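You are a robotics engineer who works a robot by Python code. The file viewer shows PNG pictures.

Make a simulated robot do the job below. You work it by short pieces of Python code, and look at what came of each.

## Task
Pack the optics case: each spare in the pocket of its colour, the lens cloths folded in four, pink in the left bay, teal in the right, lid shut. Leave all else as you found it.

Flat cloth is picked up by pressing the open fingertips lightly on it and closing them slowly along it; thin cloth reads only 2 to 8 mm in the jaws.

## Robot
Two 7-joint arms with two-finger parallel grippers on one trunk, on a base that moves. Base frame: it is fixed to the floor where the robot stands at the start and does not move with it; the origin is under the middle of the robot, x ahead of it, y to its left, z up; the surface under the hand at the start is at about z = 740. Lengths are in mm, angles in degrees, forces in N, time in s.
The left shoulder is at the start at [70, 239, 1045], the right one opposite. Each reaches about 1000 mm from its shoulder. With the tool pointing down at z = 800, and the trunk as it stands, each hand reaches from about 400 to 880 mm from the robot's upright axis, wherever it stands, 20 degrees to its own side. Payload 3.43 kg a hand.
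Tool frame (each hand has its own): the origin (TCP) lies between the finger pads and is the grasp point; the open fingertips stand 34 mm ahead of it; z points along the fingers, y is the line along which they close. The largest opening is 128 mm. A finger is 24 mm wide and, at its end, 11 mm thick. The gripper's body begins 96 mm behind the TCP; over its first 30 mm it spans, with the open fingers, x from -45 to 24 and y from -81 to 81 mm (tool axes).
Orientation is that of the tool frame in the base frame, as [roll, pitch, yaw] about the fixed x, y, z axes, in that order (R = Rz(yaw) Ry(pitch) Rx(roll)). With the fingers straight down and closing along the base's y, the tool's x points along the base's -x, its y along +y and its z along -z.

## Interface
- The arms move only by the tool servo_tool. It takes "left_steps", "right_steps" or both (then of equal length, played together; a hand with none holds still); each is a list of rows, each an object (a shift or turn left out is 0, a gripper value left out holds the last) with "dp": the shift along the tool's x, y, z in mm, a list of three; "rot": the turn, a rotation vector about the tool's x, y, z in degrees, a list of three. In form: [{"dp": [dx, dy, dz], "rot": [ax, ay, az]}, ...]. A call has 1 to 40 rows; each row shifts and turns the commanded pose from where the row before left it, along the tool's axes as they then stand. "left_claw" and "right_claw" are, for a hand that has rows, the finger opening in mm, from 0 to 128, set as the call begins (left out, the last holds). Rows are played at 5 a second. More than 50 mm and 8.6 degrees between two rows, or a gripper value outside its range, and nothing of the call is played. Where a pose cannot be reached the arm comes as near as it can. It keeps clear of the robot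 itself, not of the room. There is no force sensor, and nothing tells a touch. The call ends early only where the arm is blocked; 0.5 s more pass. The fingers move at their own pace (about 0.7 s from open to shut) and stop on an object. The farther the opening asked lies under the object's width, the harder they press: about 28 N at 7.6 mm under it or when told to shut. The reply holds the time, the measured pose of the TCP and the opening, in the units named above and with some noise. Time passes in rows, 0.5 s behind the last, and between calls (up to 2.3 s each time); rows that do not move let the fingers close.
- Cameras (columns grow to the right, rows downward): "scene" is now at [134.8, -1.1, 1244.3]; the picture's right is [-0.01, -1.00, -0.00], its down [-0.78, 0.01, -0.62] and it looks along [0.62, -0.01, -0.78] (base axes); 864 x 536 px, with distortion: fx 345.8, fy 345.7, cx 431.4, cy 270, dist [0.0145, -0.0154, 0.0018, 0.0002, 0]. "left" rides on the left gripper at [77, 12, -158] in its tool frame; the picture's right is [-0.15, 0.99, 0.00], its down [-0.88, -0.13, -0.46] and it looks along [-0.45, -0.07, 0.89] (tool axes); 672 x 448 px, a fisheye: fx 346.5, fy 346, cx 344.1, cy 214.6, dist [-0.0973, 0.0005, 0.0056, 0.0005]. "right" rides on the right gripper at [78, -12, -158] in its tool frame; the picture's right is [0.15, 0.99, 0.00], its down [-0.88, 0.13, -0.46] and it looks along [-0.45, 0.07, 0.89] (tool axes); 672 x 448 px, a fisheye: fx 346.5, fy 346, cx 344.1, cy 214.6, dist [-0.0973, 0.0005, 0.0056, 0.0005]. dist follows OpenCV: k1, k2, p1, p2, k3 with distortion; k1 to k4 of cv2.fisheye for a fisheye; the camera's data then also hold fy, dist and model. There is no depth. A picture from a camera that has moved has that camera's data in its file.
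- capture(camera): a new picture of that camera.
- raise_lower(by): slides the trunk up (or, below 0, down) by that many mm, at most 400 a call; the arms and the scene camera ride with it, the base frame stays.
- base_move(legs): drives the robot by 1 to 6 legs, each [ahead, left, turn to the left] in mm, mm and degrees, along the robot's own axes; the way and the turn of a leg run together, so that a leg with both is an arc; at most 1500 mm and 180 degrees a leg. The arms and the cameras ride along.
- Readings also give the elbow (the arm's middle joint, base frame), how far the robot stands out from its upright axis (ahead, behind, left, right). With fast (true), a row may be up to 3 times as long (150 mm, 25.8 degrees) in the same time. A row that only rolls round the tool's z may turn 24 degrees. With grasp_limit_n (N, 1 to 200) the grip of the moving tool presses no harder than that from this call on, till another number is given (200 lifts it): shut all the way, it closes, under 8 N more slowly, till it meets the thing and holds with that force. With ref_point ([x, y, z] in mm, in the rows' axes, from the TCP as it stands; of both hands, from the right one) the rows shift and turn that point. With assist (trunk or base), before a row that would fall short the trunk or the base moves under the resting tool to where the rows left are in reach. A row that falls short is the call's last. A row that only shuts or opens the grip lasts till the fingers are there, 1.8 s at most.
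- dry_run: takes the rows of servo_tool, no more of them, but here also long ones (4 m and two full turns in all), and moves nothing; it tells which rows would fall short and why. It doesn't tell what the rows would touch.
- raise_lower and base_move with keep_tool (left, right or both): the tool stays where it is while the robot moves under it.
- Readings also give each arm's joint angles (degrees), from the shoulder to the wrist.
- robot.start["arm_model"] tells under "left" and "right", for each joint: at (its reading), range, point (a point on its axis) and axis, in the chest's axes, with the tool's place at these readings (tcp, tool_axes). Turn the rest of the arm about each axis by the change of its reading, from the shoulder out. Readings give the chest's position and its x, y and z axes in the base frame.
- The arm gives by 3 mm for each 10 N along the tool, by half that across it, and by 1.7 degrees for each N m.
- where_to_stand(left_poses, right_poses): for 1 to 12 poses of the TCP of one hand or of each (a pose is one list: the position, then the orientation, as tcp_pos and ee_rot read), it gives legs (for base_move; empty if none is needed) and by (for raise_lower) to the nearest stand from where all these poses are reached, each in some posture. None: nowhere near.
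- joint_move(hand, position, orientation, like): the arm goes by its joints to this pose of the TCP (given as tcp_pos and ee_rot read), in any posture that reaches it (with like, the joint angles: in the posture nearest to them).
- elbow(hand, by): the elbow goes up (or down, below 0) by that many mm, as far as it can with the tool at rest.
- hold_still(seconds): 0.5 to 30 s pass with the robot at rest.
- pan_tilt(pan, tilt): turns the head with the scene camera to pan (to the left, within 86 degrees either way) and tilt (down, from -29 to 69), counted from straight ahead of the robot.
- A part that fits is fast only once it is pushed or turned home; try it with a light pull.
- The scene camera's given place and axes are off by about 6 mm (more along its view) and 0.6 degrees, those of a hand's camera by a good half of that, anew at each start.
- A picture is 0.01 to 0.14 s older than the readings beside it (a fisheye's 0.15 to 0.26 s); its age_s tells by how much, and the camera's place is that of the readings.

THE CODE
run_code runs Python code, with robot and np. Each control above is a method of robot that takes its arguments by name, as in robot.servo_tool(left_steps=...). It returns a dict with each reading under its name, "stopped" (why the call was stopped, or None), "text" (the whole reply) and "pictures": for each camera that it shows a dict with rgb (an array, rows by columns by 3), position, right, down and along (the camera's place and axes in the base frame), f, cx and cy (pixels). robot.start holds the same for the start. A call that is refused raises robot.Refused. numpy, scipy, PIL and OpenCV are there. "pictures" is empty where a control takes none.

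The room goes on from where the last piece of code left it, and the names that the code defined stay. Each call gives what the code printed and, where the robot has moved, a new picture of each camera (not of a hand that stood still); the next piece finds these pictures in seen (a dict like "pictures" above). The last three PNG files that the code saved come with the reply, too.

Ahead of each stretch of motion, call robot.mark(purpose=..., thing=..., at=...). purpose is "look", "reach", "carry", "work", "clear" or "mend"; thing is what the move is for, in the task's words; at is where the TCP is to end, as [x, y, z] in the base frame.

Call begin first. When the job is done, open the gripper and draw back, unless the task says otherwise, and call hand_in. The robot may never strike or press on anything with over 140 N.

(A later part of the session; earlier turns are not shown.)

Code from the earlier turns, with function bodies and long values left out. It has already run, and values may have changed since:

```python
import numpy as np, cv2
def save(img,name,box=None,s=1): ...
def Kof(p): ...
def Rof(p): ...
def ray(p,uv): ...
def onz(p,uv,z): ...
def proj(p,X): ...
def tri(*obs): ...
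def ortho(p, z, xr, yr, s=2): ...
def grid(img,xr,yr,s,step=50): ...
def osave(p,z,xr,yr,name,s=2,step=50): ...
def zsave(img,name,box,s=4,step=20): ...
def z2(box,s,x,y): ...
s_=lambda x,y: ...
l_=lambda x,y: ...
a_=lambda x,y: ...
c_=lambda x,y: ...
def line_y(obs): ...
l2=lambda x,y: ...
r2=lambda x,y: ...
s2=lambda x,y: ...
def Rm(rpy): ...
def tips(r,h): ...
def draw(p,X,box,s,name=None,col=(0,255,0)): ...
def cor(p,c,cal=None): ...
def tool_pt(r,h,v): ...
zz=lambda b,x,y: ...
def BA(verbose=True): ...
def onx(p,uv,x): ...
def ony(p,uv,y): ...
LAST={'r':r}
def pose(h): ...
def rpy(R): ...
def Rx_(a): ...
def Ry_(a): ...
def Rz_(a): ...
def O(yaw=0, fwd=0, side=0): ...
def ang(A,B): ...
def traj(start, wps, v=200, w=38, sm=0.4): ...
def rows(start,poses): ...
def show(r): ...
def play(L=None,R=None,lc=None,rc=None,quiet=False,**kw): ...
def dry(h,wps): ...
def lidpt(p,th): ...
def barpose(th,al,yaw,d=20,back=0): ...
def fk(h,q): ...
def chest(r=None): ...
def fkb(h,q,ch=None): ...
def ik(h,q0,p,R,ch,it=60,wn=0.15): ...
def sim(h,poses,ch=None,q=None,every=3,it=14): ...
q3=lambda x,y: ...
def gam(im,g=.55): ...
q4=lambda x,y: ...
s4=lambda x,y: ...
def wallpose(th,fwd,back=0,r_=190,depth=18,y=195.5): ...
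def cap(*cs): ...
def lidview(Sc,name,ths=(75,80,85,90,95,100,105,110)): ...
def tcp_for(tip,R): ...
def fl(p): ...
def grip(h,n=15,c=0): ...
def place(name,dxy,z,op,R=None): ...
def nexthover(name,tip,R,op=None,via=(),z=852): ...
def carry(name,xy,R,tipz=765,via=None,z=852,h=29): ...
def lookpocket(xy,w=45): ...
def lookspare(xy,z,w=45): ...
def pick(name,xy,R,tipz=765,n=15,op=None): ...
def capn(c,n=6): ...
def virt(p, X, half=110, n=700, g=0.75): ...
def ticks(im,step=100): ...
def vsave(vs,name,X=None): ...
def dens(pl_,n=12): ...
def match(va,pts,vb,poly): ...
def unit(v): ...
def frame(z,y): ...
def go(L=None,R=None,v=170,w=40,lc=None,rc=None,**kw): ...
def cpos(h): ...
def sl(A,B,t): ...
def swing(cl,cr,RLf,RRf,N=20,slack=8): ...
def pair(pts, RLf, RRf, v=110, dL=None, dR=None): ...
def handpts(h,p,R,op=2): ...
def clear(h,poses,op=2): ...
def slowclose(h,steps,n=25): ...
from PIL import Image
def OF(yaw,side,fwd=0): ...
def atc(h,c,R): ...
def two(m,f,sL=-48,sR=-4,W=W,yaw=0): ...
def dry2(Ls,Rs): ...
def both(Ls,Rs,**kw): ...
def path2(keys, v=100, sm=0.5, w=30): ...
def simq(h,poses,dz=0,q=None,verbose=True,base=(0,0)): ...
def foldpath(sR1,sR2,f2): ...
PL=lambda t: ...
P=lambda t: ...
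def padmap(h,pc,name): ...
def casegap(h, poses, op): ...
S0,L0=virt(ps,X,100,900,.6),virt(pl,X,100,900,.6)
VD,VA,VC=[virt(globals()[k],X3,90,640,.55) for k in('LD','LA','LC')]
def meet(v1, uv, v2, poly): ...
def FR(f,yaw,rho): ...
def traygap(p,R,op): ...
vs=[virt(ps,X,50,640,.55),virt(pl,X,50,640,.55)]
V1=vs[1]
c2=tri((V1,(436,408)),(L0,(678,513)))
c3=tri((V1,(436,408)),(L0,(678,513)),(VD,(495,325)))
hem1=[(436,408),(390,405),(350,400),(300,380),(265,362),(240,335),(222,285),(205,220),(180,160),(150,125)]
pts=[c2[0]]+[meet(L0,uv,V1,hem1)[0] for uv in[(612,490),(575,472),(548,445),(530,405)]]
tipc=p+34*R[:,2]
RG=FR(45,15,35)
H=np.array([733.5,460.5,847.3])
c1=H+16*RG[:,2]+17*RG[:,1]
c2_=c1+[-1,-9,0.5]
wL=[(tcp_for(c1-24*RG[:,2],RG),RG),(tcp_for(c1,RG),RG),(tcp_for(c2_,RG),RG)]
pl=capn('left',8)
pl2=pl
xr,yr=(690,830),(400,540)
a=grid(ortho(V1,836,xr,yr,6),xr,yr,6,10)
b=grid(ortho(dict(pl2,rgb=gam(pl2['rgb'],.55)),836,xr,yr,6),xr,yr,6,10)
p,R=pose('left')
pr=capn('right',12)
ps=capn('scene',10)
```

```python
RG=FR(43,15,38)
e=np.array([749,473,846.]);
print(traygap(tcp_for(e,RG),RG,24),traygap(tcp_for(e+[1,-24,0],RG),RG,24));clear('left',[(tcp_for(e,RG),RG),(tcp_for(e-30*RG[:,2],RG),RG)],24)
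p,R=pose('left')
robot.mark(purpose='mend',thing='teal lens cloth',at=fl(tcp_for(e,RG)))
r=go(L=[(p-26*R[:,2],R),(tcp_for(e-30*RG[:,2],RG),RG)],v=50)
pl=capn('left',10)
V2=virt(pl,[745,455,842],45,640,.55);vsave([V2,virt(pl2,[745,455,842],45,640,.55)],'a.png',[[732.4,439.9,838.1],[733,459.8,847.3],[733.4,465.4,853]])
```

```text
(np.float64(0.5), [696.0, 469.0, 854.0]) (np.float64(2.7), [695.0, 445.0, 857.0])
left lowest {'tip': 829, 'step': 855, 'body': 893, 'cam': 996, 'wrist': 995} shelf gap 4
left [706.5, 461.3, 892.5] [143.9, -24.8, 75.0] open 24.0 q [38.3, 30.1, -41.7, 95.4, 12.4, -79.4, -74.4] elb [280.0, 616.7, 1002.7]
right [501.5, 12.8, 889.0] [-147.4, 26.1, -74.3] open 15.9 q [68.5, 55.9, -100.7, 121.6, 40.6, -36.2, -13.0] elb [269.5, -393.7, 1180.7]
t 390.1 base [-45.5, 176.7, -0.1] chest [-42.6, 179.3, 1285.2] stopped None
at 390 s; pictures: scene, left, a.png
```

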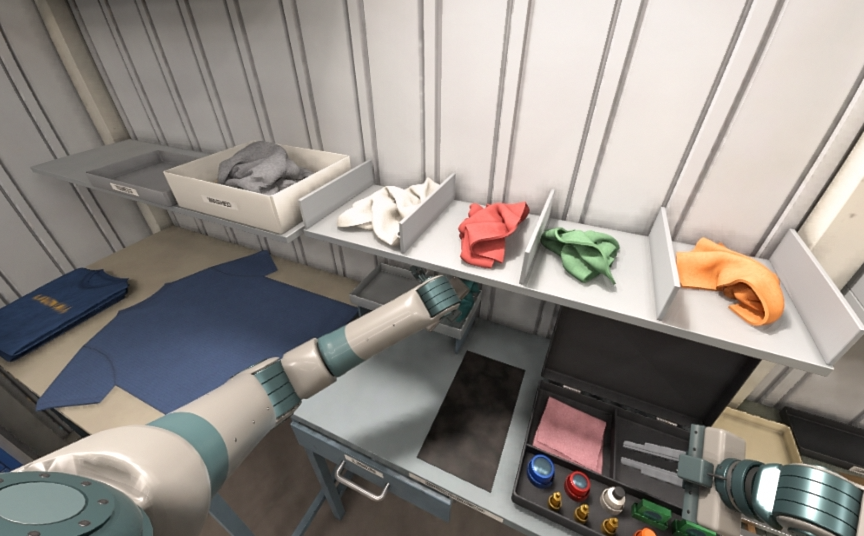

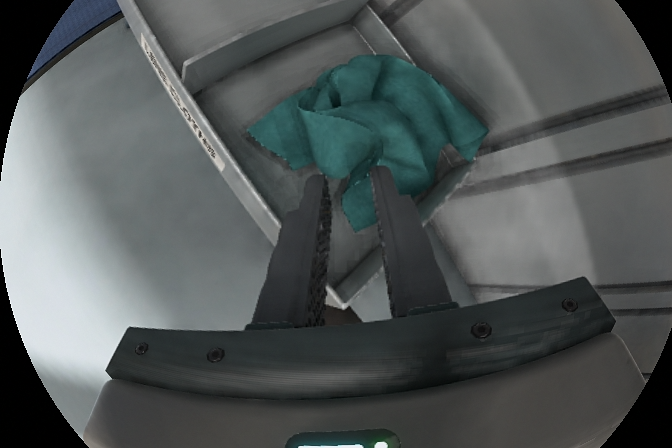

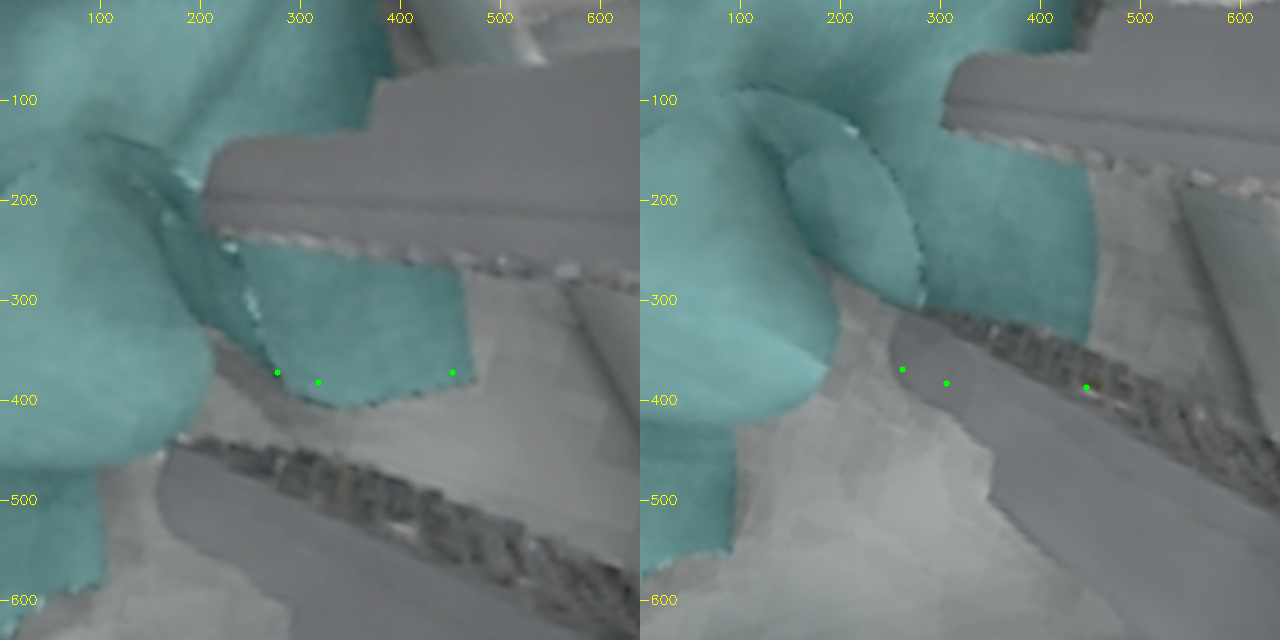

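```python
RW=OF(90,42,28)
wR=[(tcp_for([520,275,925],RW),RW)]
tr=traj(pose('right'),wR,v=170);clear('right',tr,28);simq('right',wR)
robot.mark(purpose='reach',thing='teal lens cloth',at=fl(wR[0][0]))
r=go(R=wR,v=170,rc=28)
pr=capn('right',16)
VR=virt(pr,[745,455,842],45,640,.55);vsave([V2,VR],'a.png',[onz(V2,(477,383),827),onz(V2,(477,383),838),onz(V2,(330,408),830),onz(V2,(330,408),845)])
```

```text
right lowest {'tip': 848, 'step': 876, 'body': 919, 'cam': 950, 'wrist': 1020} shelf gap 56
r [508. 252. 947.] q [ 54.  28. -75. 116.  43. -54. -16.] err 0 0 elb [ 345. -231. 1059.] wr [ 426.   94. 1102.]
left [707.4, 462.1, 893.2] [143.9, -24.7, 75.2] open 24.0 q [38.3, 30.1, -41.7, 95.5, 12.4, -79.4, -74.4] elb [279.9, 615.5, 1003.5]
right [509.9, 253.8, 945.1] [-144.5, 35.6, -67.2] open 28.3 q [68.0, 28.9, -93.1, 116.2, 38.0, -44.6, 0.2] elb [383.3, -241.5, 1137.0]
t 392.9 base [-45.5, 176.7, -0.1] chest [-41.6, 181.0, 1284.0] stopped None
at 393 s; pictures: scene, right, a.png
```

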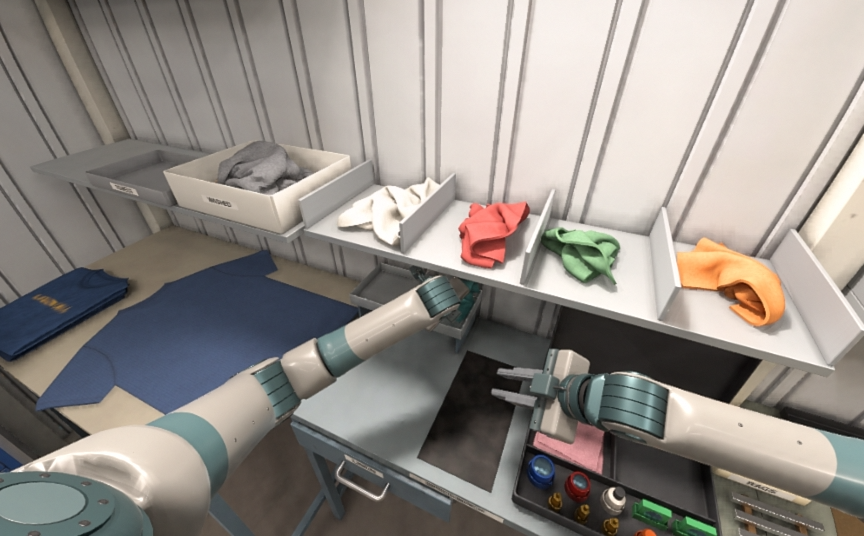

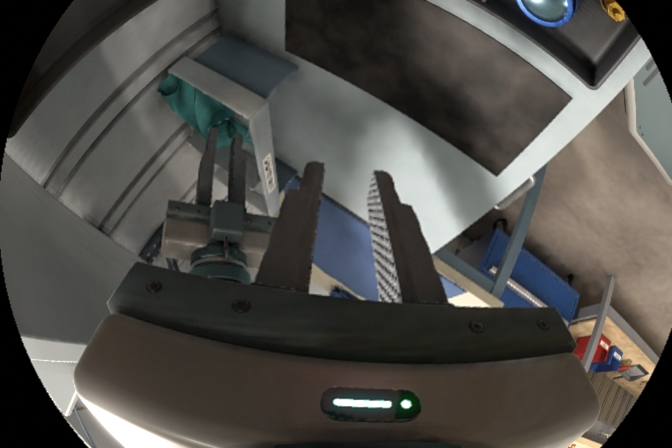

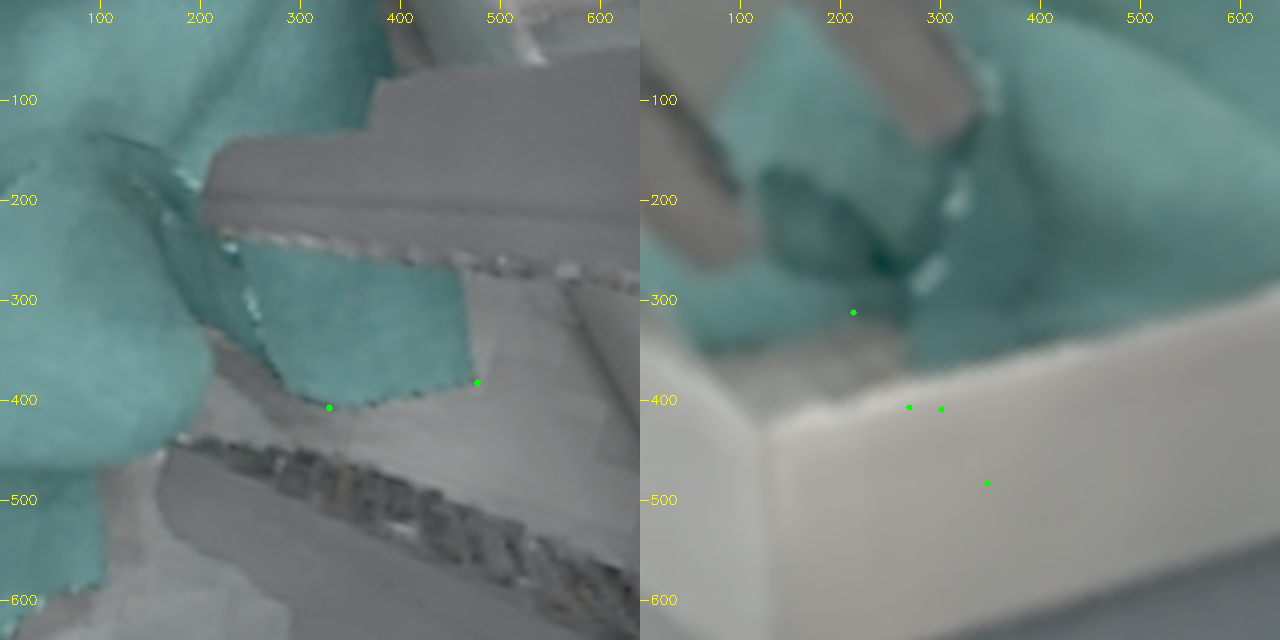

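```python
hemR=[(352,70),(335,150),(318,200),(300,255),(280,290),(270,330),(268,375),(272,420),(285,450)]
hs=[]
for uv in[(477,383),(420,393),(370,404),(330,408),(292,392),(262,335),(250,295),(232,247),(190,180)]:
    q,e_=meet(V2,uv,VR,hemR);hs.append(q);print(uv,q,e_)
p,R=pose('left')
# check the right camera against the left fingertips
tp=handpts('left',p,R,24)['tip'];print(np.array(proj(VR,tp)).round())
print('cone tip',meet(V2,(212,350),VR,[(120,180),(125,240),(160,265),(230,275)]))
```

```text
(477, 383) [725.9 439.7 845.9] 0.9
(420, 393) [730.2 445.9 839.9] 0.7
(370, 404) [734.1 451.6 833.6] 0.4
(330, 408) [737.5 456.3 829.7] 0.3
(292, 392) [740.2 461.1 833. ] 0.3
(262, 335) [744.5 463.8 844.1] 1.2
(250, 295) [748.2 464.  849.1] 0.9
(232, 247) [751.7 465.  856.5] 1.0
(190, 180) [757.8 468.3 865.5] 0.5
[[127. 242.]
 [ 66. 279.]
 [274. 150.]
 [337. 111.]
 [ 80. 126.]
 [ 22. 163.]
 [223.  36.]
 [283.  -1.]]
cone tip (array([743.6, 471.3, 845.9]), np.float64(21.2))
at 393 s; pictures: none, as the robot has not moved
```

```python
RG=FR(54,3,66);print(RG.round(3).tolist())
print('E2',[onz(V2,uv,z) for uv,z in[((477,383),835),((465,270),831)]])
def lowpad(c,op): return c-RG[:,1]*op/2-12*RG[:,0]   # low corner of the left pad
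op=26
# low corner of the left pad at start and end
a_=np.array([742,462.5,830.]);c_s=a_+RG[:,1]*op/2+12*RG[:,0]
b_=np.array([743,439,830.5]);c_e=b_+RG[:,1]*1+12*RG[:,0]
print(c_s,c_e)
for c,o_ in((c_s,op),((c_s+c_e)/2,op/2),(c_e,2)):
    print(traygap(tcp_for(c,RG),RG,o_),handpts('left',tcp_for(c,RG),RG,o_)['tip'].round().tolist())
wL=[(tcp_for(c_s-32*RG[:,2],RG),RG),(tcp_for(c_s,RG),RG,35)]
tr=traj(pose('left'),wL,v=50);clear('left',tr,op);print(min(traygap(*q,op)[0] for q in tr))
for q in hs[4:]: print((RG.T@(q-c_s)).round(1))
```

```text
[[0.515, 0.287, 0.808], [0.434, -0.9, 0.042], [0.739, 0.329, -0.588]]
E2 [array([731.1, 436.4, 835. ]), array([751.5, 429. , 831. ])]
[751.9 456.  843.1] [749.5 443.3 839.7]
(np.float64(-0.6), [695.0, 478.0, 853.0]) [[742.0, 462.0, 830.0], [739.0, 471.0, 827.0], [749.0, 439.0, 839.0], [752.0, 430.0, 842.0], [754.0, 473.0, 848.0], [751.0, 482.0, 844.0], [762.0, 450.0, 856.0], [765.0, 441.0, 860.0]]
(np.float64(-0.2), [696.0, 466.0, 854.0]) [[743.0, 450.0, 830.0], [740.0, 459.0, 827.0], [746.0, 439.0, 835.0], [749.0, 430.0, 838.0], [755.0, 461.0, 848.0], [752.0, 470.0, 845.0], [759.0, 449.0, 852.0], [762.0, 440.0, 856.0]]
(np.float64(1.7), [694.0, 455.0, 856.0]) [[743.0, 439.0, 830.0], [740.0, 448.0, 827.0], [744.0, 437.0, 831.0], [746.0, 428.0, 834.0], [755.0, 449.0, 848.0], [752.0, 458.0, 845.0], [756.0, 448.0, 849.0], [759.0, 439.0, 852.0]]
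left lowest {'tip': 826, 'step': 849, 'body': 876, 'cam': 989, 'wrist': 953} shelf gap 6
-0.6
[-11.3 -11.3  -3.3]
[ 0.3 -8.8 -6.2]
[ 6.  -6.3 -6.2]
[13.7 -3.7 -7.6]
[24.9 -2.  -7.9]
at 393 s; pictures: none, as the robot has not moved
```

```python
import inspect
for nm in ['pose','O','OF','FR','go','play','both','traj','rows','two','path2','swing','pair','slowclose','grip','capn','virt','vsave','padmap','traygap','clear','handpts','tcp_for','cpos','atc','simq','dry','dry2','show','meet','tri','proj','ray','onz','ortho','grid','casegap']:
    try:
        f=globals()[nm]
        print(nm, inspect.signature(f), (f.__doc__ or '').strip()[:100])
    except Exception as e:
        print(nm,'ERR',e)
print(pose('left')); print(pose('right'))
print(list(seen.keys()))
```

```text
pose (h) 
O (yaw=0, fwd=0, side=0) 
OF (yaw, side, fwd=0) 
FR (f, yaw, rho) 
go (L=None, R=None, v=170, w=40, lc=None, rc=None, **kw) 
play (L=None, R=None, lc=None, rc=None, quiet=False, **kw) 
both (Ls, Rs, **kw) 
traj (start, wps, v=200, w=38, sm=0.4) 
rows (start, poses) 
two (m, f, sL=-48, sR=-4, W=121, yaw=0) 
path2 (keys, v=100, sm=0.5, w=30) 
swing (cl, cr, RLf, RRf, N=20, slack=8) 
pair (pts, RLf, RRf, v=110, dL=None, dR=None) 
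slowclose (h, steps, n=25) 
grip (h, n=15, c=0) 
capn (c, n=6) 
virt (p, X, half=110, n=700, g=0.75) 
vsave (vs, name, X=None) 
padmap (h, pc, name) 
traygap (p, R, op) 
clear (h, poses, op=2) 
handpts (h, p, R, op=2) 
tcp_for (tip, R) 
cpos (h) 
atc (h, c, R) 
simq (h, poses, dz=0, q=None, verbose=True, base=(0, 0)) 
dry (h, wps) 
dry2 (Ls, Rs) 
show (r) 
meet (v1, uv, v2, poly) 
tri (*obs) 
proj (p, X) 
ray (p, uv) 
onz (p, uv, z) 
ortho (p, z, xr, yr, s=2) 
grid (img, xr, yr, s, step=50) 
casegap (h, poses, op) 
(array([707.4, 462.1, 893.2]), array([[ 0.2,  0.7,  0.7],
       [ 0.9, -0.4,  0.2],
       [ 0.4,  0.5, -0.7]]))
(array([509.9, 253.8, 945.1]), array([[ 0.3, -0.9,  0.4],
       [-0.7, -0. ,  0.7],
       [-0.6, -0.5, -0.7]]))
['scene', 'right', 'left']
at 393 s; pictures: none, as the robot has not moved
```

```python
from PIL import Image
import cv2
pl=capn('left',8); ps=capn('scene',8); pr=capn('right',6)
def sv(p,name,s=2,g=0.75):
    im=np.clip(p['rgb'].astype(float)/255,0,1)**g
    im=(im*255).astype(np.uint8)
    im=cv2.resize(im,None,fx=s,fy=s,interpolation=cv2.INTER_CUBIC)
    Image.fromarray(im).save(name)
sv(pl,'l.png'); sv(ps,'s.png'); sv(pr,'r.png')
print(LAST['r']['text'])
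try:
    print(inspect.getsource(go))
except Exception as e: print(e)
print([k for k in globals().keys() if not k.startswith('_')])
```

```text
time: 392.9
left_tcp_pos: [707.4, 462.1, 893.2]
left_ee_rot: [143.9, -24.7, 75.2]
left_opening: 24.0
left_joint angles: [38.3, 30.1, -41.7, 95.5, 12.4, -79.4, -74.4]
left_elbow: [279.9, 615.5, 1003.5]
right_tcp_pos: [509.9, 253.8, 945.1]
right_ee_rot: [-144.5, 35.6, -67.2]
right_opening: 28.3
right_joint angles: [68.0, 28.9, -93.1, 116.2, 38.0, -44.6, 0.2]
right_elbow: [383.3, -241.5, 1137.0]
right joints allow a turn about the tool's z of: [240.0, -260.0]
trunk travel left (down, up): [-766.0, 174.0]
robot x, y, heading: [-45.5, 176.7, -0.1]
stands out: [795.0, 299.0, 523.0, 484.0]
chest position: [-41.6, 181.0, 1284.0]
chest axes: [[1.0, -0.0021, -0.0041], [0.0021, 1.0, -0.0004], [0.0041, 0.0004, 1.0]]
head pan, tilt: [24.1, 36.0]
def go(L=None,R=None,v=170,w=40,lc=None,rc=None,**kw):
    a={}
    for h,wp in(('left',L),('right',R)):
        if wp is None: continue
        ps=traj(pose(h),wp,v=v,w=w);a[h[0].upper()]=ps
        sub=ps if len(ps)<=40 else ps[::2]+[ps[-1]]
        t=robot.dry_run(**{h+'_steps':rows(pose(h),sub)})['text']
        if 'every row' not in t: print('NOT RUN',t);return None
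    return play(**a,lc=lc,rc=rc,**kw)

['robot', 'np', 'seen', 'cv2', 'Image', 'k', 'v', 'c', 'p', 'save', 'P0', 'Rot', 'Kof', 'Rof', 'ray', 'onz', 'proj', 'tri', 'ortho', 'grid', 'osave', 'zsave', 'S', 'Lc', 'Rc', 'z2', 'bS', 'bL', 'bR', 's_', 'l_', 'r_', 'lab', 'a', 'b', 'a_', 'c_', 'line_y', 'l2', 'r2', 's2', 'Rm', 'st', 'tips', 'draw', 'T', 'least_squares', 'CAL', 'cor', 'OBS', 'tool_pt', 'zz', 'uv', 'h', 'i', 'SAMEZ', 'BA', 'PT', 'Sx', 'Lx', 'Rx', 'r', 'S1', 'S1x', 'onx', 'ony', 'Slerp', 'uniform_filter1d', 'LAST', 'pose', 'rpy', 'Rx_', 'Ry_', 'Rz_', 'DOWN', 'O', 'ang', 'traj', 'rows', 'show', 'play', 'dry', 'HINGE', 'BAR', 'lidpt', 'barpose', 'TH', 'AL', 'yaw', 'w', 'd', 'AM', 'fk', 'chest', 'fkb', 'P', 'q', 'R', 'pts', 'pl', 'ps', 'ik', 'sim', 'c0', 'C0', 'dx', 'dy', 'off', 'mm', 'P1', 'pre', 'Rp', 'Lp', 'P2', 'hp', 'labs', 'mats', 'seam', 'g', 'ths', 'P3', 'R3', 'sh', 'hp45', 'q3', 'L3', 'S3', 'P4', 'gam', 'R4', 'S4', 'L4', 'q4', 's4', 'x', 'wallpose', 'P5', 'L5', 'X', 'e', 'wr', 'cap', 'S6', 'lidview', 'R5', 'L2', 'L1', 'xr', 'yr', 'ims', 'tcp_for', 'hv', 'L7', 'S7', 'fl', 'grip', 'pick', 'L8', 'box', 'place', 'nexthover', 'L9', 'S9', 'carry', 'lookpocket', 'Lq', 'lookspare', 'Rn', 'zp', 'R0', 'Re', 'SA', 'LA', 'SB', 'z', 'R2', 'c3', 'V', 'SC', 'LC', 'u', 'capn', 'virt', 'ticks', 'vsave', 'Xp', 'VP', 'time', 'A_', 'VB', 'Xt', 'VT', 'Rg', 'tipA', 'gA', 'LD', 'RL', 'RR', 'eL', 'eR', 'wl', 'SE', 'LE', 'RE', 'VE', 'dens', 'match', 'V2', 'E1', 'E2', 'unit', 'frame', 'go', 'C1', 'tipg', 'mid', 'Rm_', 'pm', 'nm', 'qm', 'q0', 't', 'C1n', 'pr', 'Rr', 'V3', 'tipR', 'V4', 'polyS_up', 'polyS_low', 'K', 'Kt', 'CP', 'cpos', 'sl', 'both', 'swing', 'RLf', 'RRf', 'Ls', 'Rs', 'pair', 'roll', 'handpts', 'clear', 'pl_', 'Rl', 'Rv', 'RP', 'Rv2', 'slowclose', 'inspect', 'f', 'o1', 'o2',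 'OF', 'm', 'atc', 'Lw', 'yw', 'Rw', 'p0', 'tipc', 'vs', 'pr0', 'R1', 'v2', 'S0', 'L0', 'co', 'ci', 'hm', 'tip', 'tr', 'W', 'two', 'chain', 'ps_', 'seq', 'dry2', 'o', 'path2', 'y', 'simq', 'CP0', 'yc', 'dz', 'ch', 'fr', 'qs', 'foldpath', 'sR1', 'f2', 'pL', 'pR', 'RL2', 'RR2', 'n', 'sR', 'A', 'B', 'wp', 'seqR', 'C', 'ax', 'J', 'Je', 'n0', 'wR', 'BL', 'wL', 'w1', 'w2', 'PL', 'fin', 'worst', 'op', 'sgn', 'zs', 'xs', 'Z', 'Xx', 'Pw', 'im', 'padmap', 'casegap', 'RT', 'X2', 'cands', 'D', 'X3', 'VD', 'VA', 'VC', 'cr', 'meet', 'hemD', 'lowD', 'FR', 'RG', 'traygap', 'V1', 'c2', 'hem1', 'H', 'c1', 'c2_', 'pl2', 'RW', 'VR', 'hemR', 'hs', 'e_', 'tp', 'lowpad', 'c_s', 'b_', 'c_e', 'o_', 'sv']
at 393 s; pictures: l.png, s.png, r.png
```

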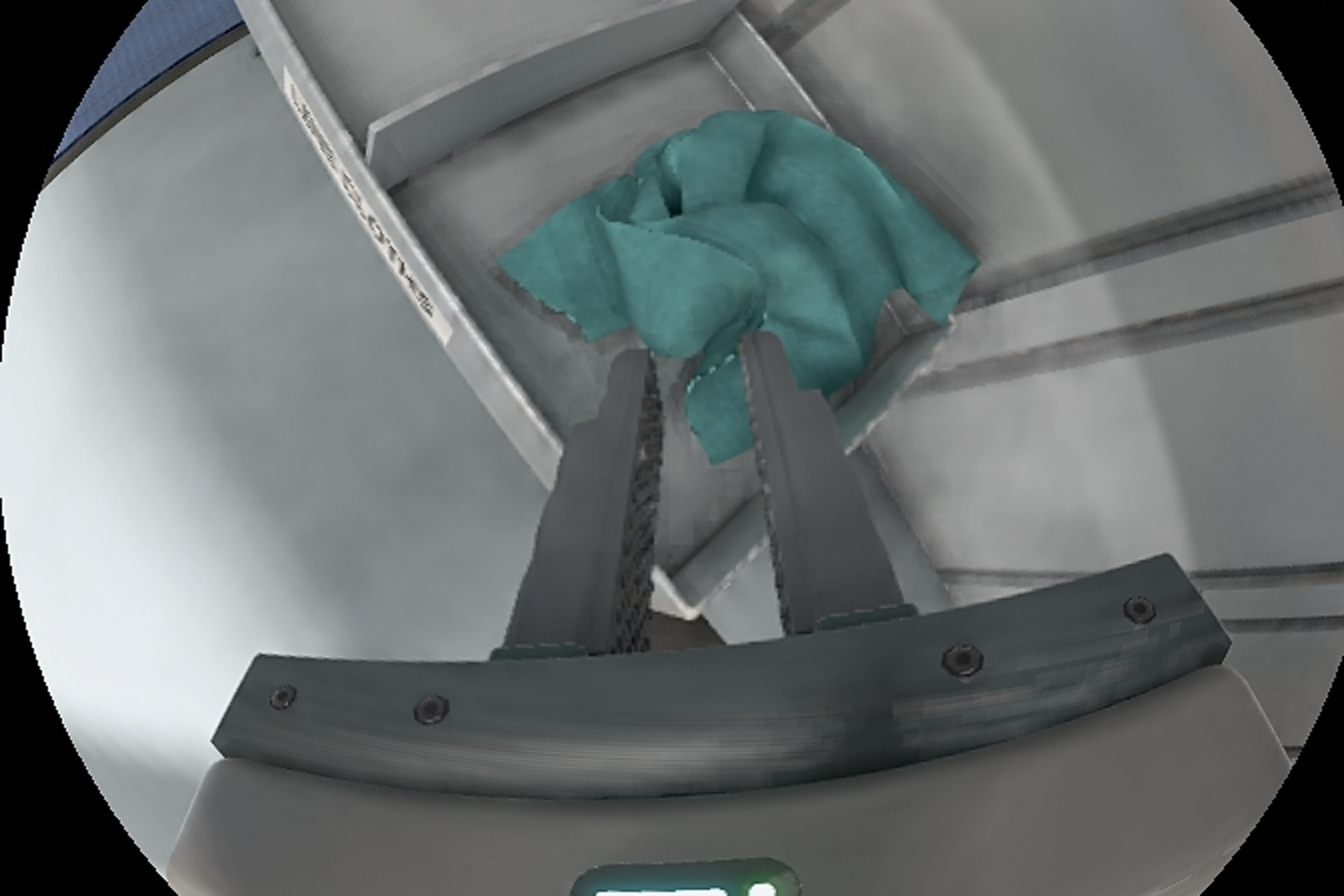

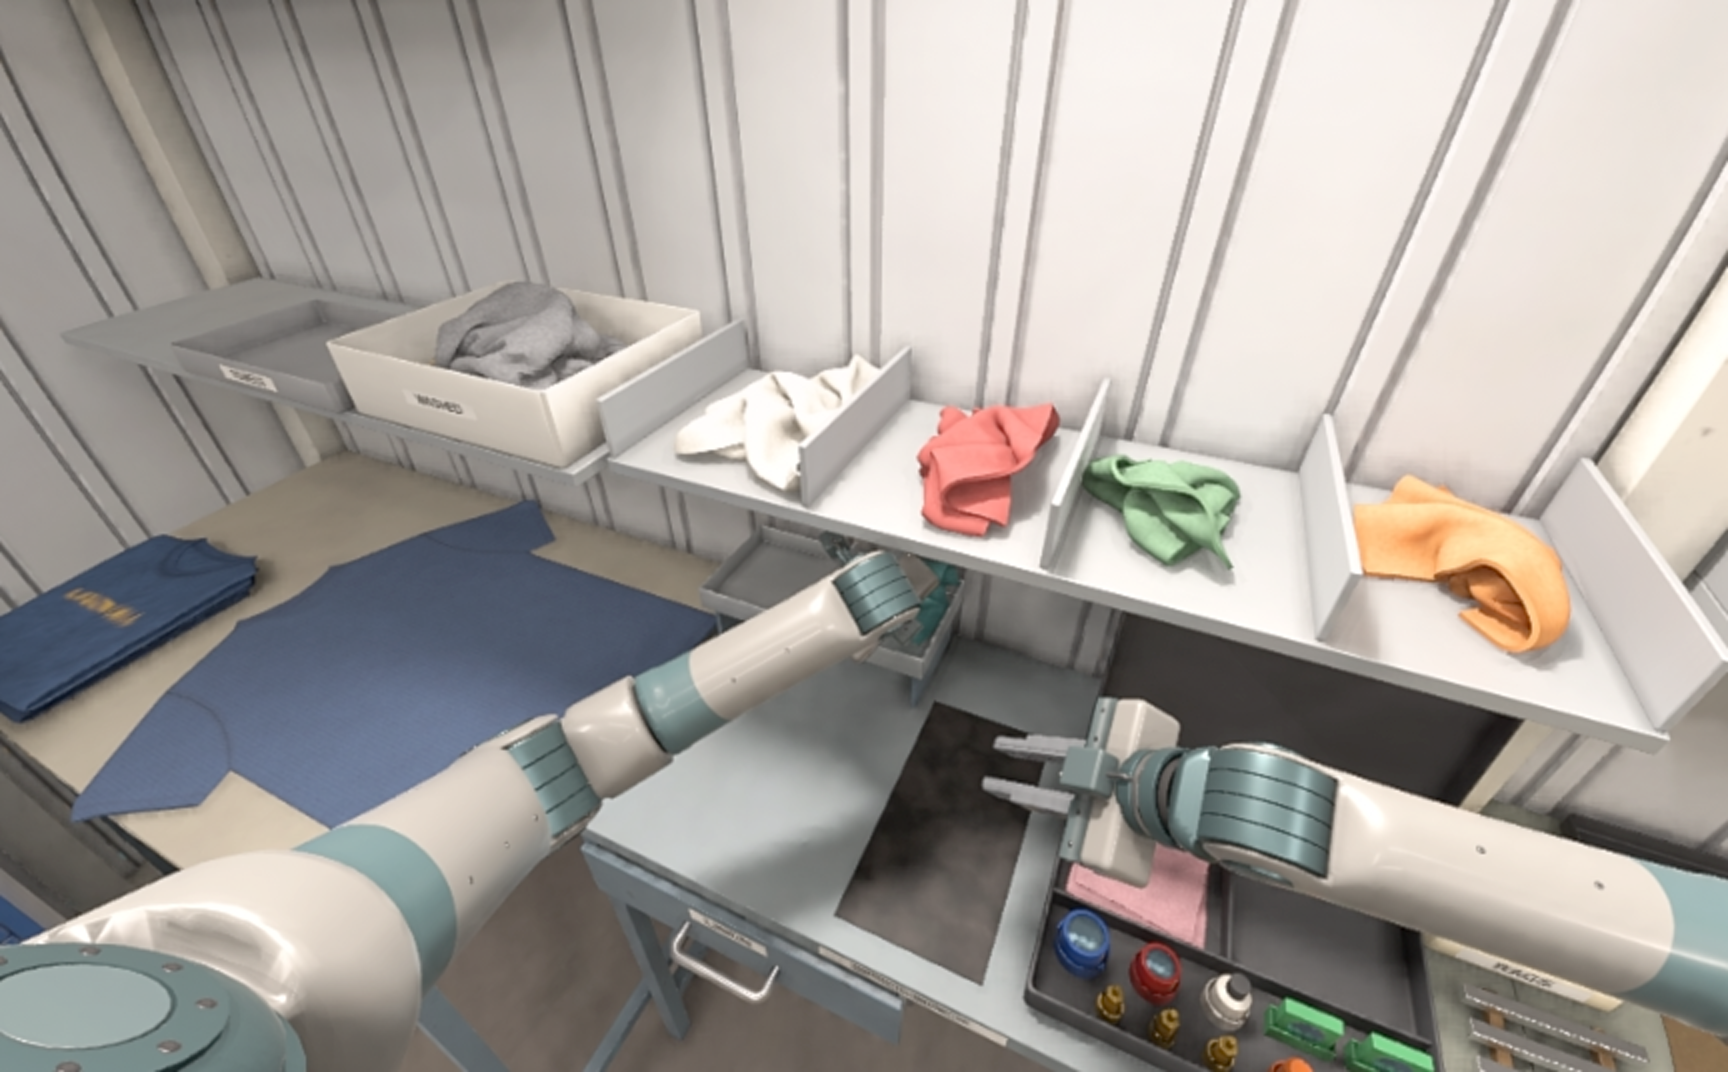

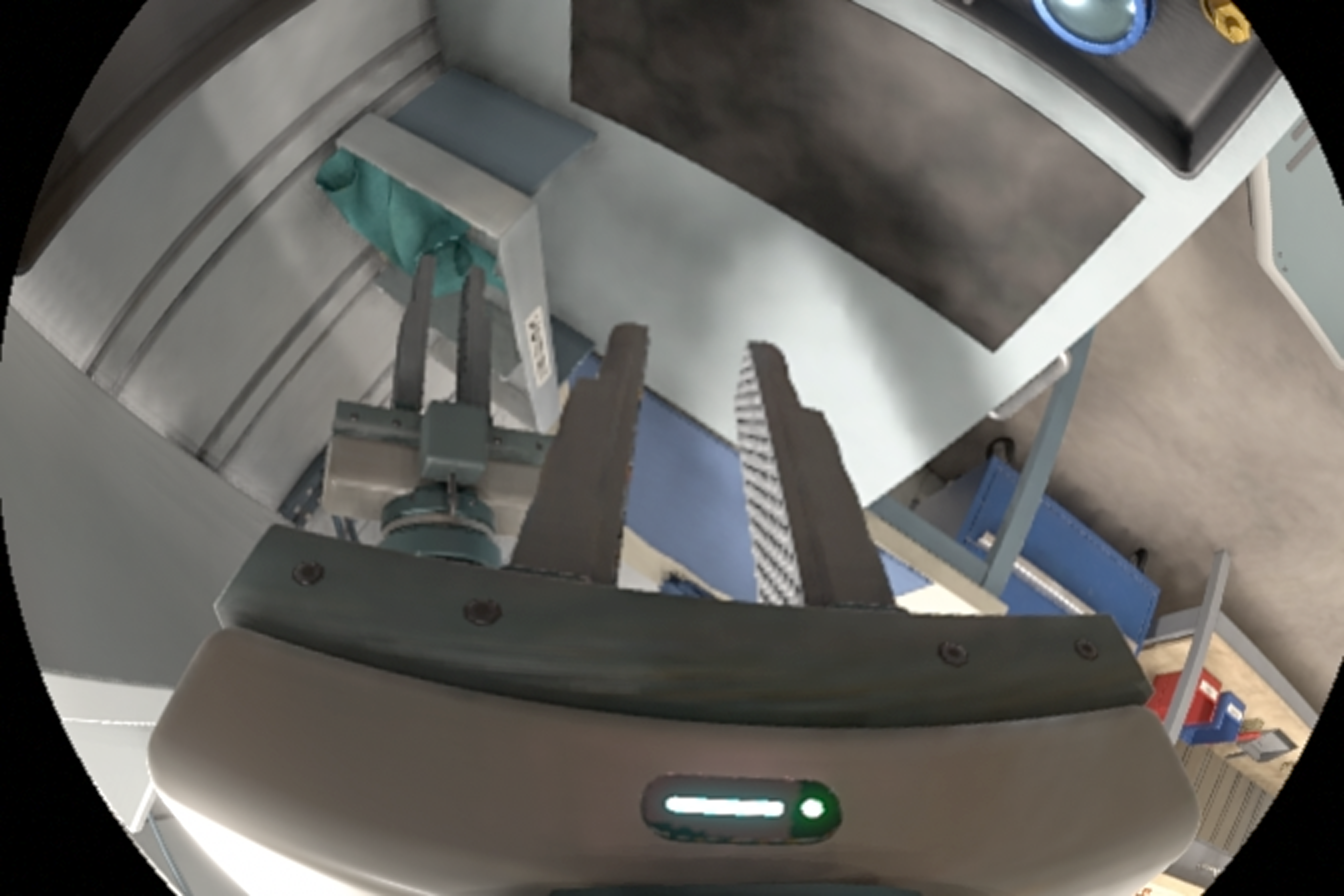

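```python
Xc=np.array([745,455,840.])
va=virt(pl,Xc,half=70,n=900,g=0.7); vb=virt(pr,Xc,half=70,n=900,g=0.7)
hem=np.array([(731,436,835),(751,429,831),(734,457,835),(740,461,834),(744.5,464,844),(748,464,849),(752,465,856),(758,468,865),(740,472,850)])
vsave([va,vb],'v.png',hem)
```

```text
at 393 s; pictures: v.png
```

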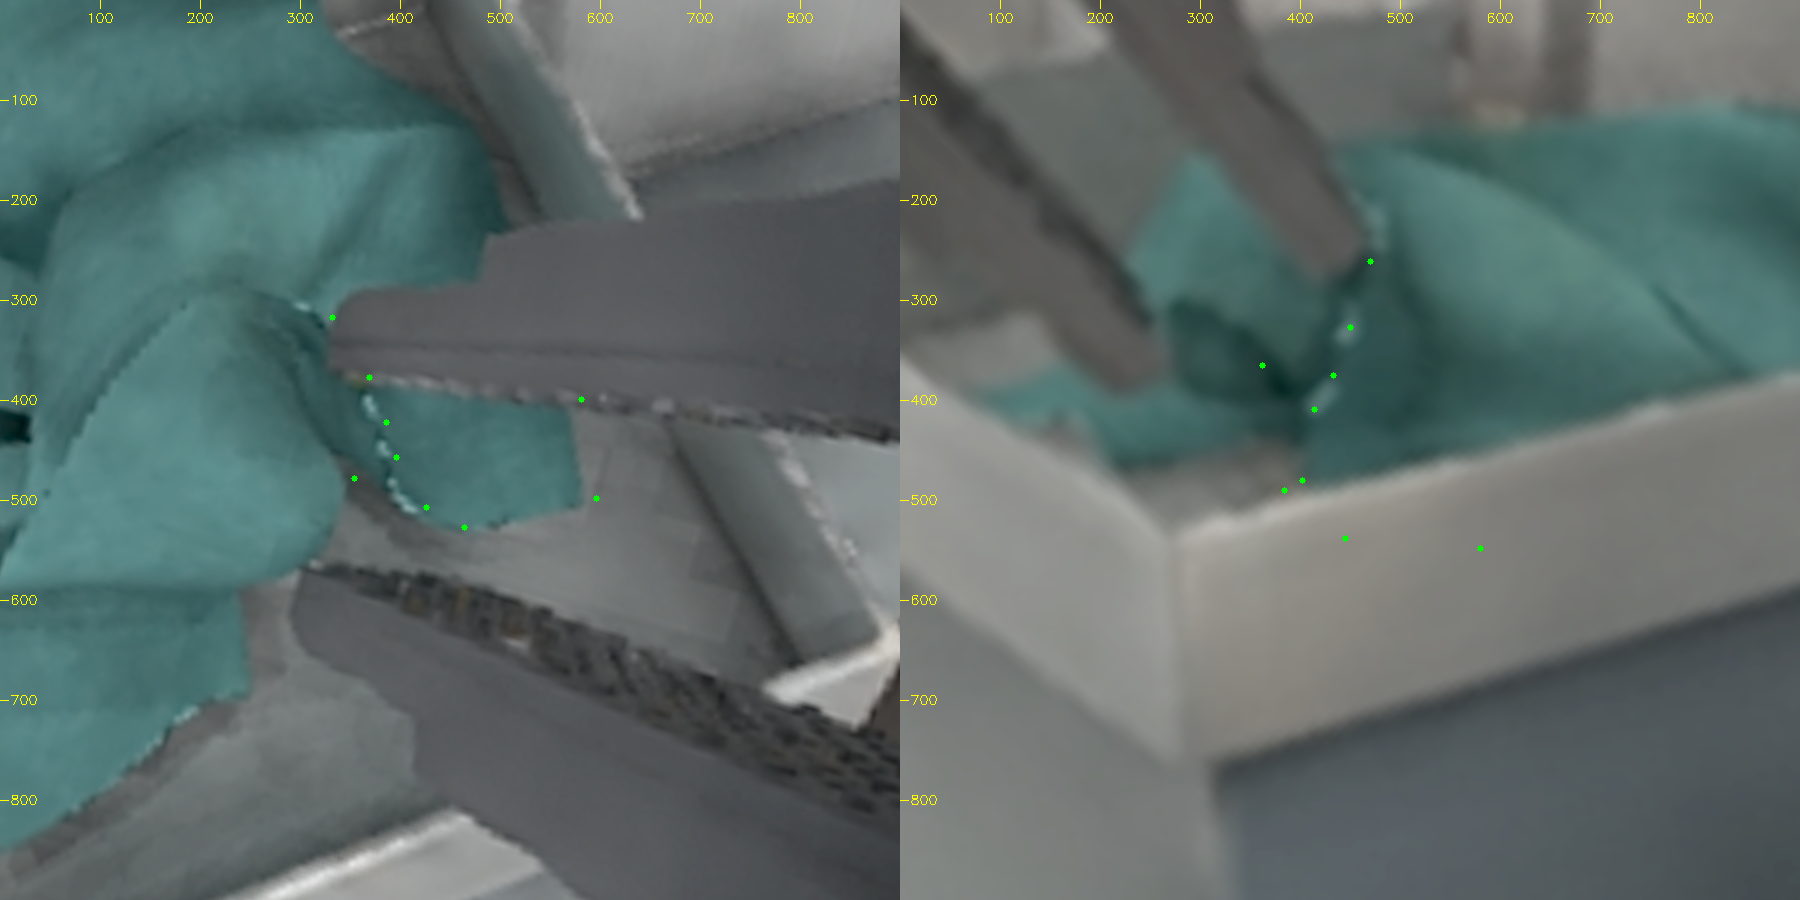

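```python
o_=ortho(pl,830,(670,900),(390,620),4)
Image.fromarray(grid(gam(o_,.7),(670,900),(390,620),4,step=20)).save('o.png')
va=virt(pl,[775,490,840],half=110,n=1100,g=0.7)
vsave([va],'v.png')
print(pl['position'],pr['position'])
```

```text
[ 633.6  500.2 1037.8] [ 491.3   88.5 1011.9]
at 393 s; pictures: o.png, v.png
```

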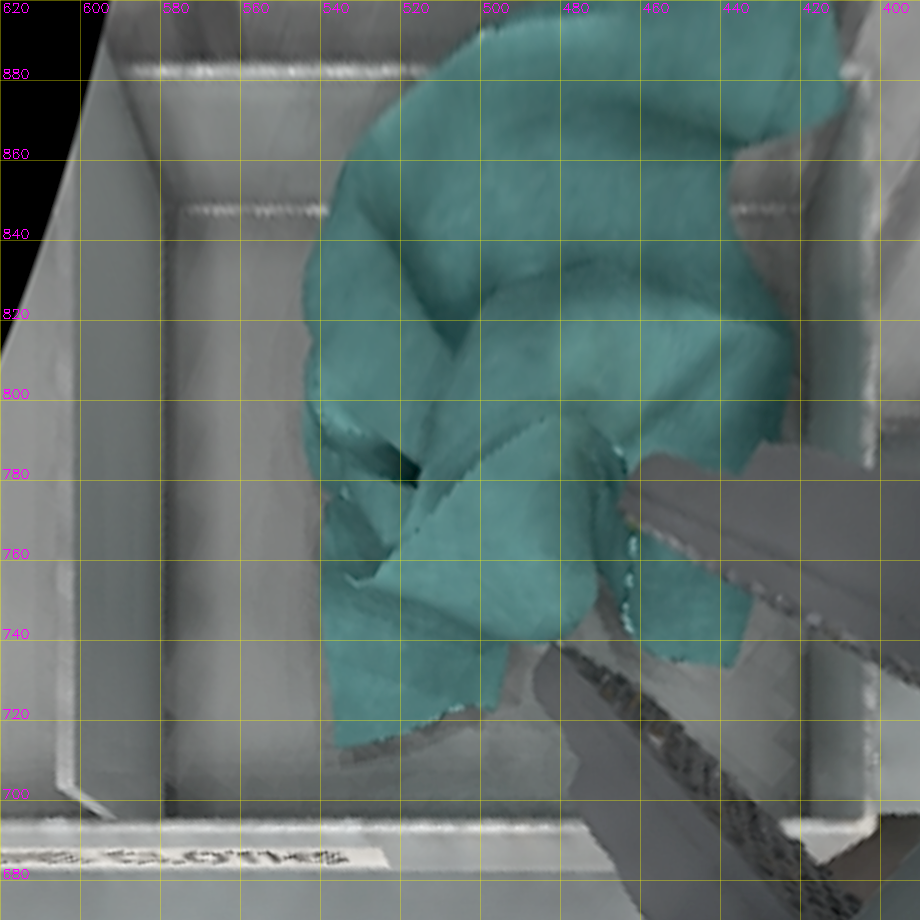

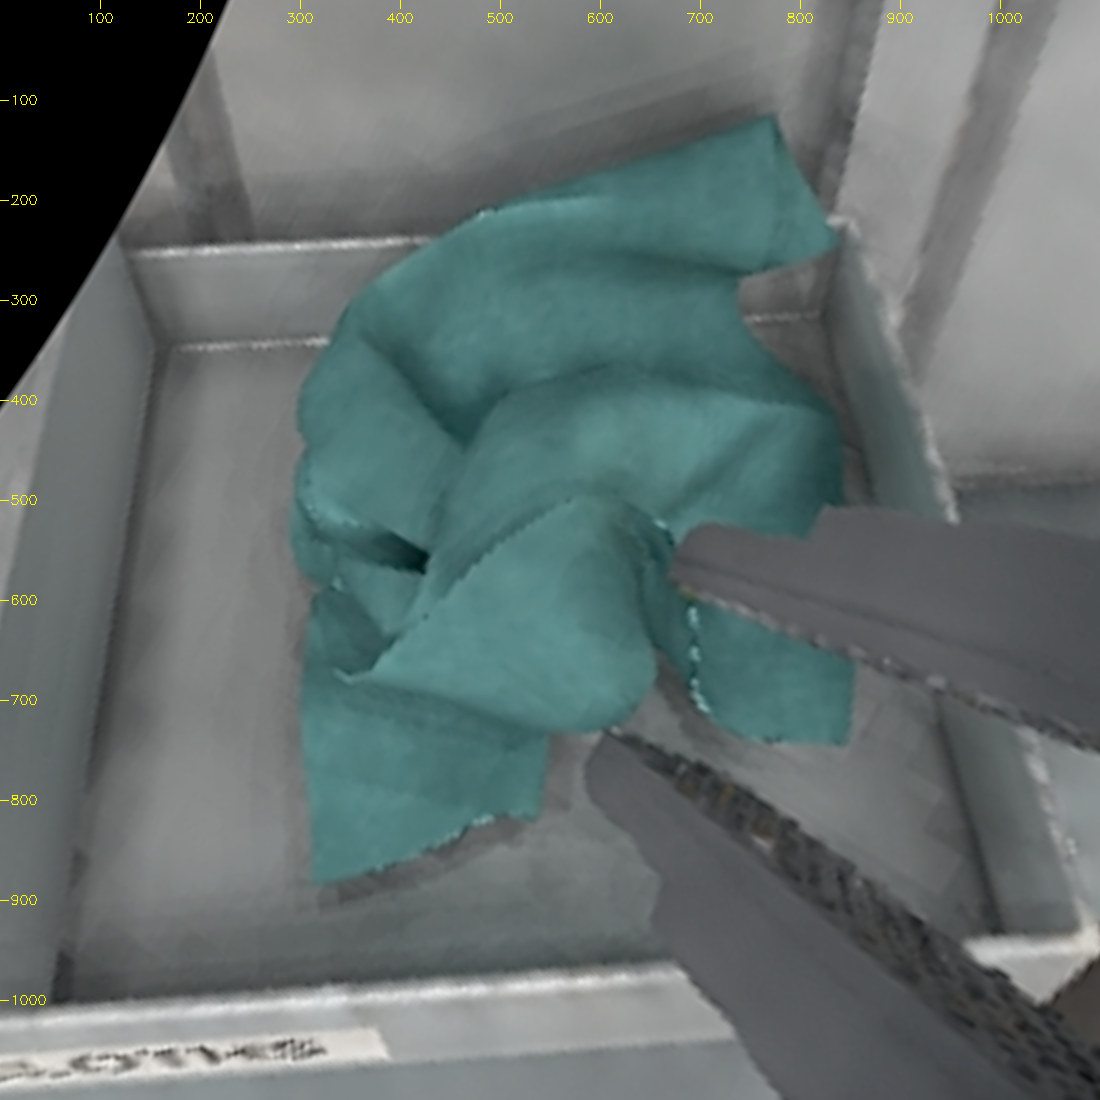

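```python
RG=FR(51,0,78); op=28
lowL=np.array([745,465,828.])   # lower tip corner of the left pad
c_s=lowL+RG[:,1]*op/2+RG[:,0]*12
print('c_s',c_s)
def corners(c,R,op): return {k:(c+R@np.array(v)).round(1) for k,v in dict(Llow=[-12,-op/2,0],Lup=[12,-op/2,0],Lout=[-12,-op/2-11,0],Rlow=[-12,op/2,0],Rup=[12,op/2,0],Rout=[-12,op/2+11,0]).items()}
print(corners(c_s,RG,op))
print(((hem-c_s)@RG).round(1))
c_e=c_s+np.array([-0.5,-8,-1.6])
print(corners(c_e,RG,2)); print(((hem-c_e)@RG).round(1))
g=tcp_for(c_s,RG)
wL=[(g-RG[:,2]*28+[0,-1,0],RG),(g,RG,35)]
ps_=traj(pose('left'),wL,v=100,w=35)
clear('left',ps_,op)
print([traygap(p,R,op) for p,R in ps_])
print(traygap(tcp_for(c_e,RG),RG,2))
for p,R in ps_: 
    hp=handpts('left',p,R,op); print((p+R[:,2]*34).round(), {k:int(np.min(np.maximum(581-v[:,0],1104-v[:,2]))) for k,v in hp.items() if k in('cam','wrist')})
print(robot.dry_run(left_steps=rows(pose('left'),ps_))['text'])
_=simq('left',ps_[::3]+[ps_[-1]])
```

```text
c_s [754.2 453.8 839.4]
{'Llow': array([745., 465., 828.]), 'Lup': array([759.8, 470. , 846.2]), 'Lout': array([743.6, 475.8, 826.2]), 'Rlow': array([748.7, 437.6, 832.5]), 'Rup': array([763.4, 442.6, 850.8]), 'Rout': array([750.1, 426.9, 834.3])}
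[[-21.3  13.7 -15.3]
 [-13.5  22.5   2.8]
 [-15.1  -6.5 -13. ]
 [-11.3  -9.8  -7.7]
 [ -0.4 -10.5 -10.5]
 [  5.6  -9.2 -10.9]
 [ 13.6  -8.6 -12.2]
 [ 24.8  -9.3 -13.2]
 [  3.1 -17.9 -17.7]]
{'Llow': array([746.2, 444.3, 828.5]), 'Lup': array([761. , 449.3, 846.7]), 'Lout': array([744.8, 455. , 826.7]), 'Rlow': array([746.5, 442.3, 828.8]), 'Rup': array([761.2, 447.3, 847.1]), 'Rout': array([747.9, 431.6, 830.6])}
[[-18.1   6.2 -15.9]
 [-10.3  15.    2.2]
 [-11.9 -14.  -13.6]
 [ -8.2 -17.3  -8.3]
 [  2.8 -18.  -11.1]
 [  8.8 -16.7 -11.5]
 [ 16.8 -16.1 -12.8]
 [ 27.9 -16.8 -13.8]
 [  6.3 -25.4 -18.3]]
left lowest {'tip': 826, 'step': 851, 'body': 881, 'cam': 996, 'wrist': 961} shelf gap 5
[(np.float64(10.8), [695.0, 465.0, 865.0]), (np.float64(9.6), [696.0, 467.0, 864.0]), (np.float64(10.2), [694.0, 468.0, 864.0]), (np.float64(8.8), [695.0, 470.0, 863.0]), (np.float64(9.7), [694.0, 471.0, 864.0]), (np.float64(8.7), [696.0, 472.0, 863.0]), (np.float64(9.8), [695.0, 473.0, 864.0]), (np.float64(11.0), [695.0, 474.0, 865.0]), (np.float64(11.1), [695.0, 475.0, 865.0]), (np.float64(9.8), [694.0, 484.0, 864.0]), (np.float64(9.4), [695.0, 484.0, 863.0]), (np.float64(5.4), [738.0, 476.0, 830.0]), (np.float64(2.3), [742.0, 476.0, 827.0]), (np.float64(1.2), [744.0, 476.0, 826.0])]
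(np.float64(1.7), [745.0, 455.0, 827.0])
[730. 468. 868.] {'cam': 11, 'wrist': 5}
[730. 466. 867.] {'cam': 11, 'wrist': 10}
[731. 465. 866.] {'cam': 12, 'wrist': 15}
[731. 463. 864.] {'cam': 13, 'wrist': 21}
[732. 461. 863.] {'cam': 14, 'wrist': 26}
[732. 459. 861.] {'cam': 16, 'wrist': 31}
[732. 457. 860.] {'cam': 18, 'wrist': 36}
[732. 455. 858.] {'cam': 21, 'wrist': 40}
[734. 453. 856.] {'cam': 25, 'wrist': 44}
[739. 453. 852.] {'cam': 29, 'wrist': 48}
[744. 453. 848.] {'cam': 33, 'wrist': 46}
[749. 454. 844.] {'cam': 37, 'wrist': 42}
[753. 454. 840.] {'cam': 41, 'wrist': 45}
[754. 454. 839.] {'cam': 42, 'wrist': 46}
every row is in reach
l [707. 462. 893.] q [ 41.  32. -47.  95.  14. -78. -72.] err 0 0 elb [ 288.  627. 1015.] wr [ 551.  421. 1065.]
l [707. 459. 888.] q [ 44.  37. -56.  96.  15. -70. -82.] err 0 0 elb [ 287.  655. 1038.] wr [ 537.  429. 1049.]
l [706. 455. 882.] q [ 48.  41. -67.  97.  15. -61. -92.] err 0 0 elb [ 289.  681. 1067.] wr [ 527.  443. 1034.]
l [712. 453. 873.] q [ 52.  43. -73.  95.  15. -54. -99.] err 0 0 elb [ 294.  689. 1084.] wr [ 529.  453. 1022.]
l [726. 454. 862.] q [ 53.  42. -76.  91.  15. -52. -98.] err 0 0 elb [ 303.  680. 1086.] wr [ 543.  454. 1010.]
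l [728. 454. 861.] q [ 54.  42. -77.  90.  15. -51. -97.] err 0 0 elb [ 306.  680. 1089.] wr [ 544.  454. 1009.]
at 393 s; pictures: scene
```

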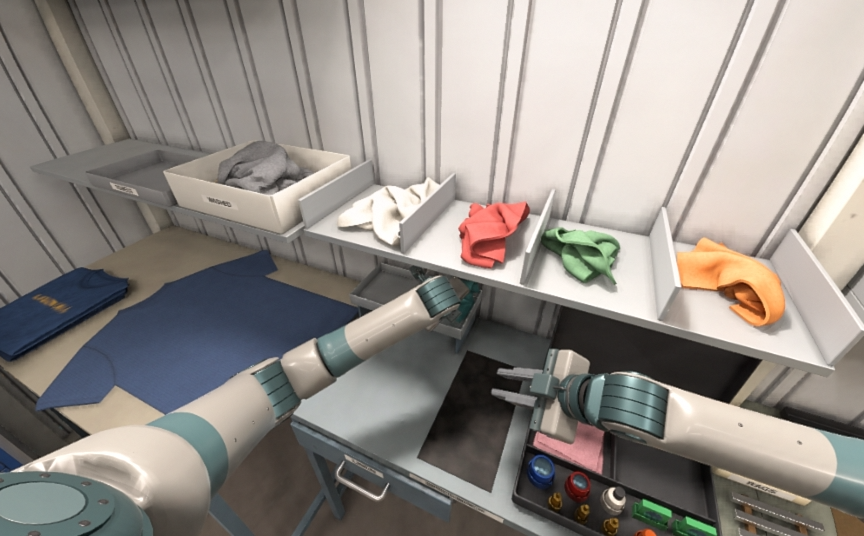

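```python
robot.mark(purpose="mend",thing="teal lens cloth",at=fl(g))
r=go(L=[(g-RG[:,2]*24+[0,-1,0],RG)],v=100,w=38,lc=28)
pl2=capn('left',8); pr2=capn('right',8)
va=virt(pl2,Xc,half=60,n=900,g=0.7); vb=virt(pr2,Xc,half=60,n=900,g=0.7)
cs=np.array(list(corners(c_s,RG,op).values()))
vsave([va,vb],'v.png',np.r_[hem,cs[[0,1,3,4]]])
```

```text
left [707.6, 454.1, 876.5] [165.5, -49.4, 18.5] open 28.0 q [42.8, 40.8, -59.1, 96.7, 14.5, -57.3, -109.3] elb [273.5, 679.9, 1045.0]
right [509.2, 252.9, 943.6] [-144.5, 35.6, -67.2] open 28.3 q [68.0, 29.1, -93.1, 116.3, 38.0, -44.6, 0.2] elb [381.3, -238.3, 1136.0]
t 395.6 base [-45.5, 176.7, -0.1] chest [-41.7, 181.3, 1284.0] stopped None
at 396 s; pictures: scene, left, v.png
```

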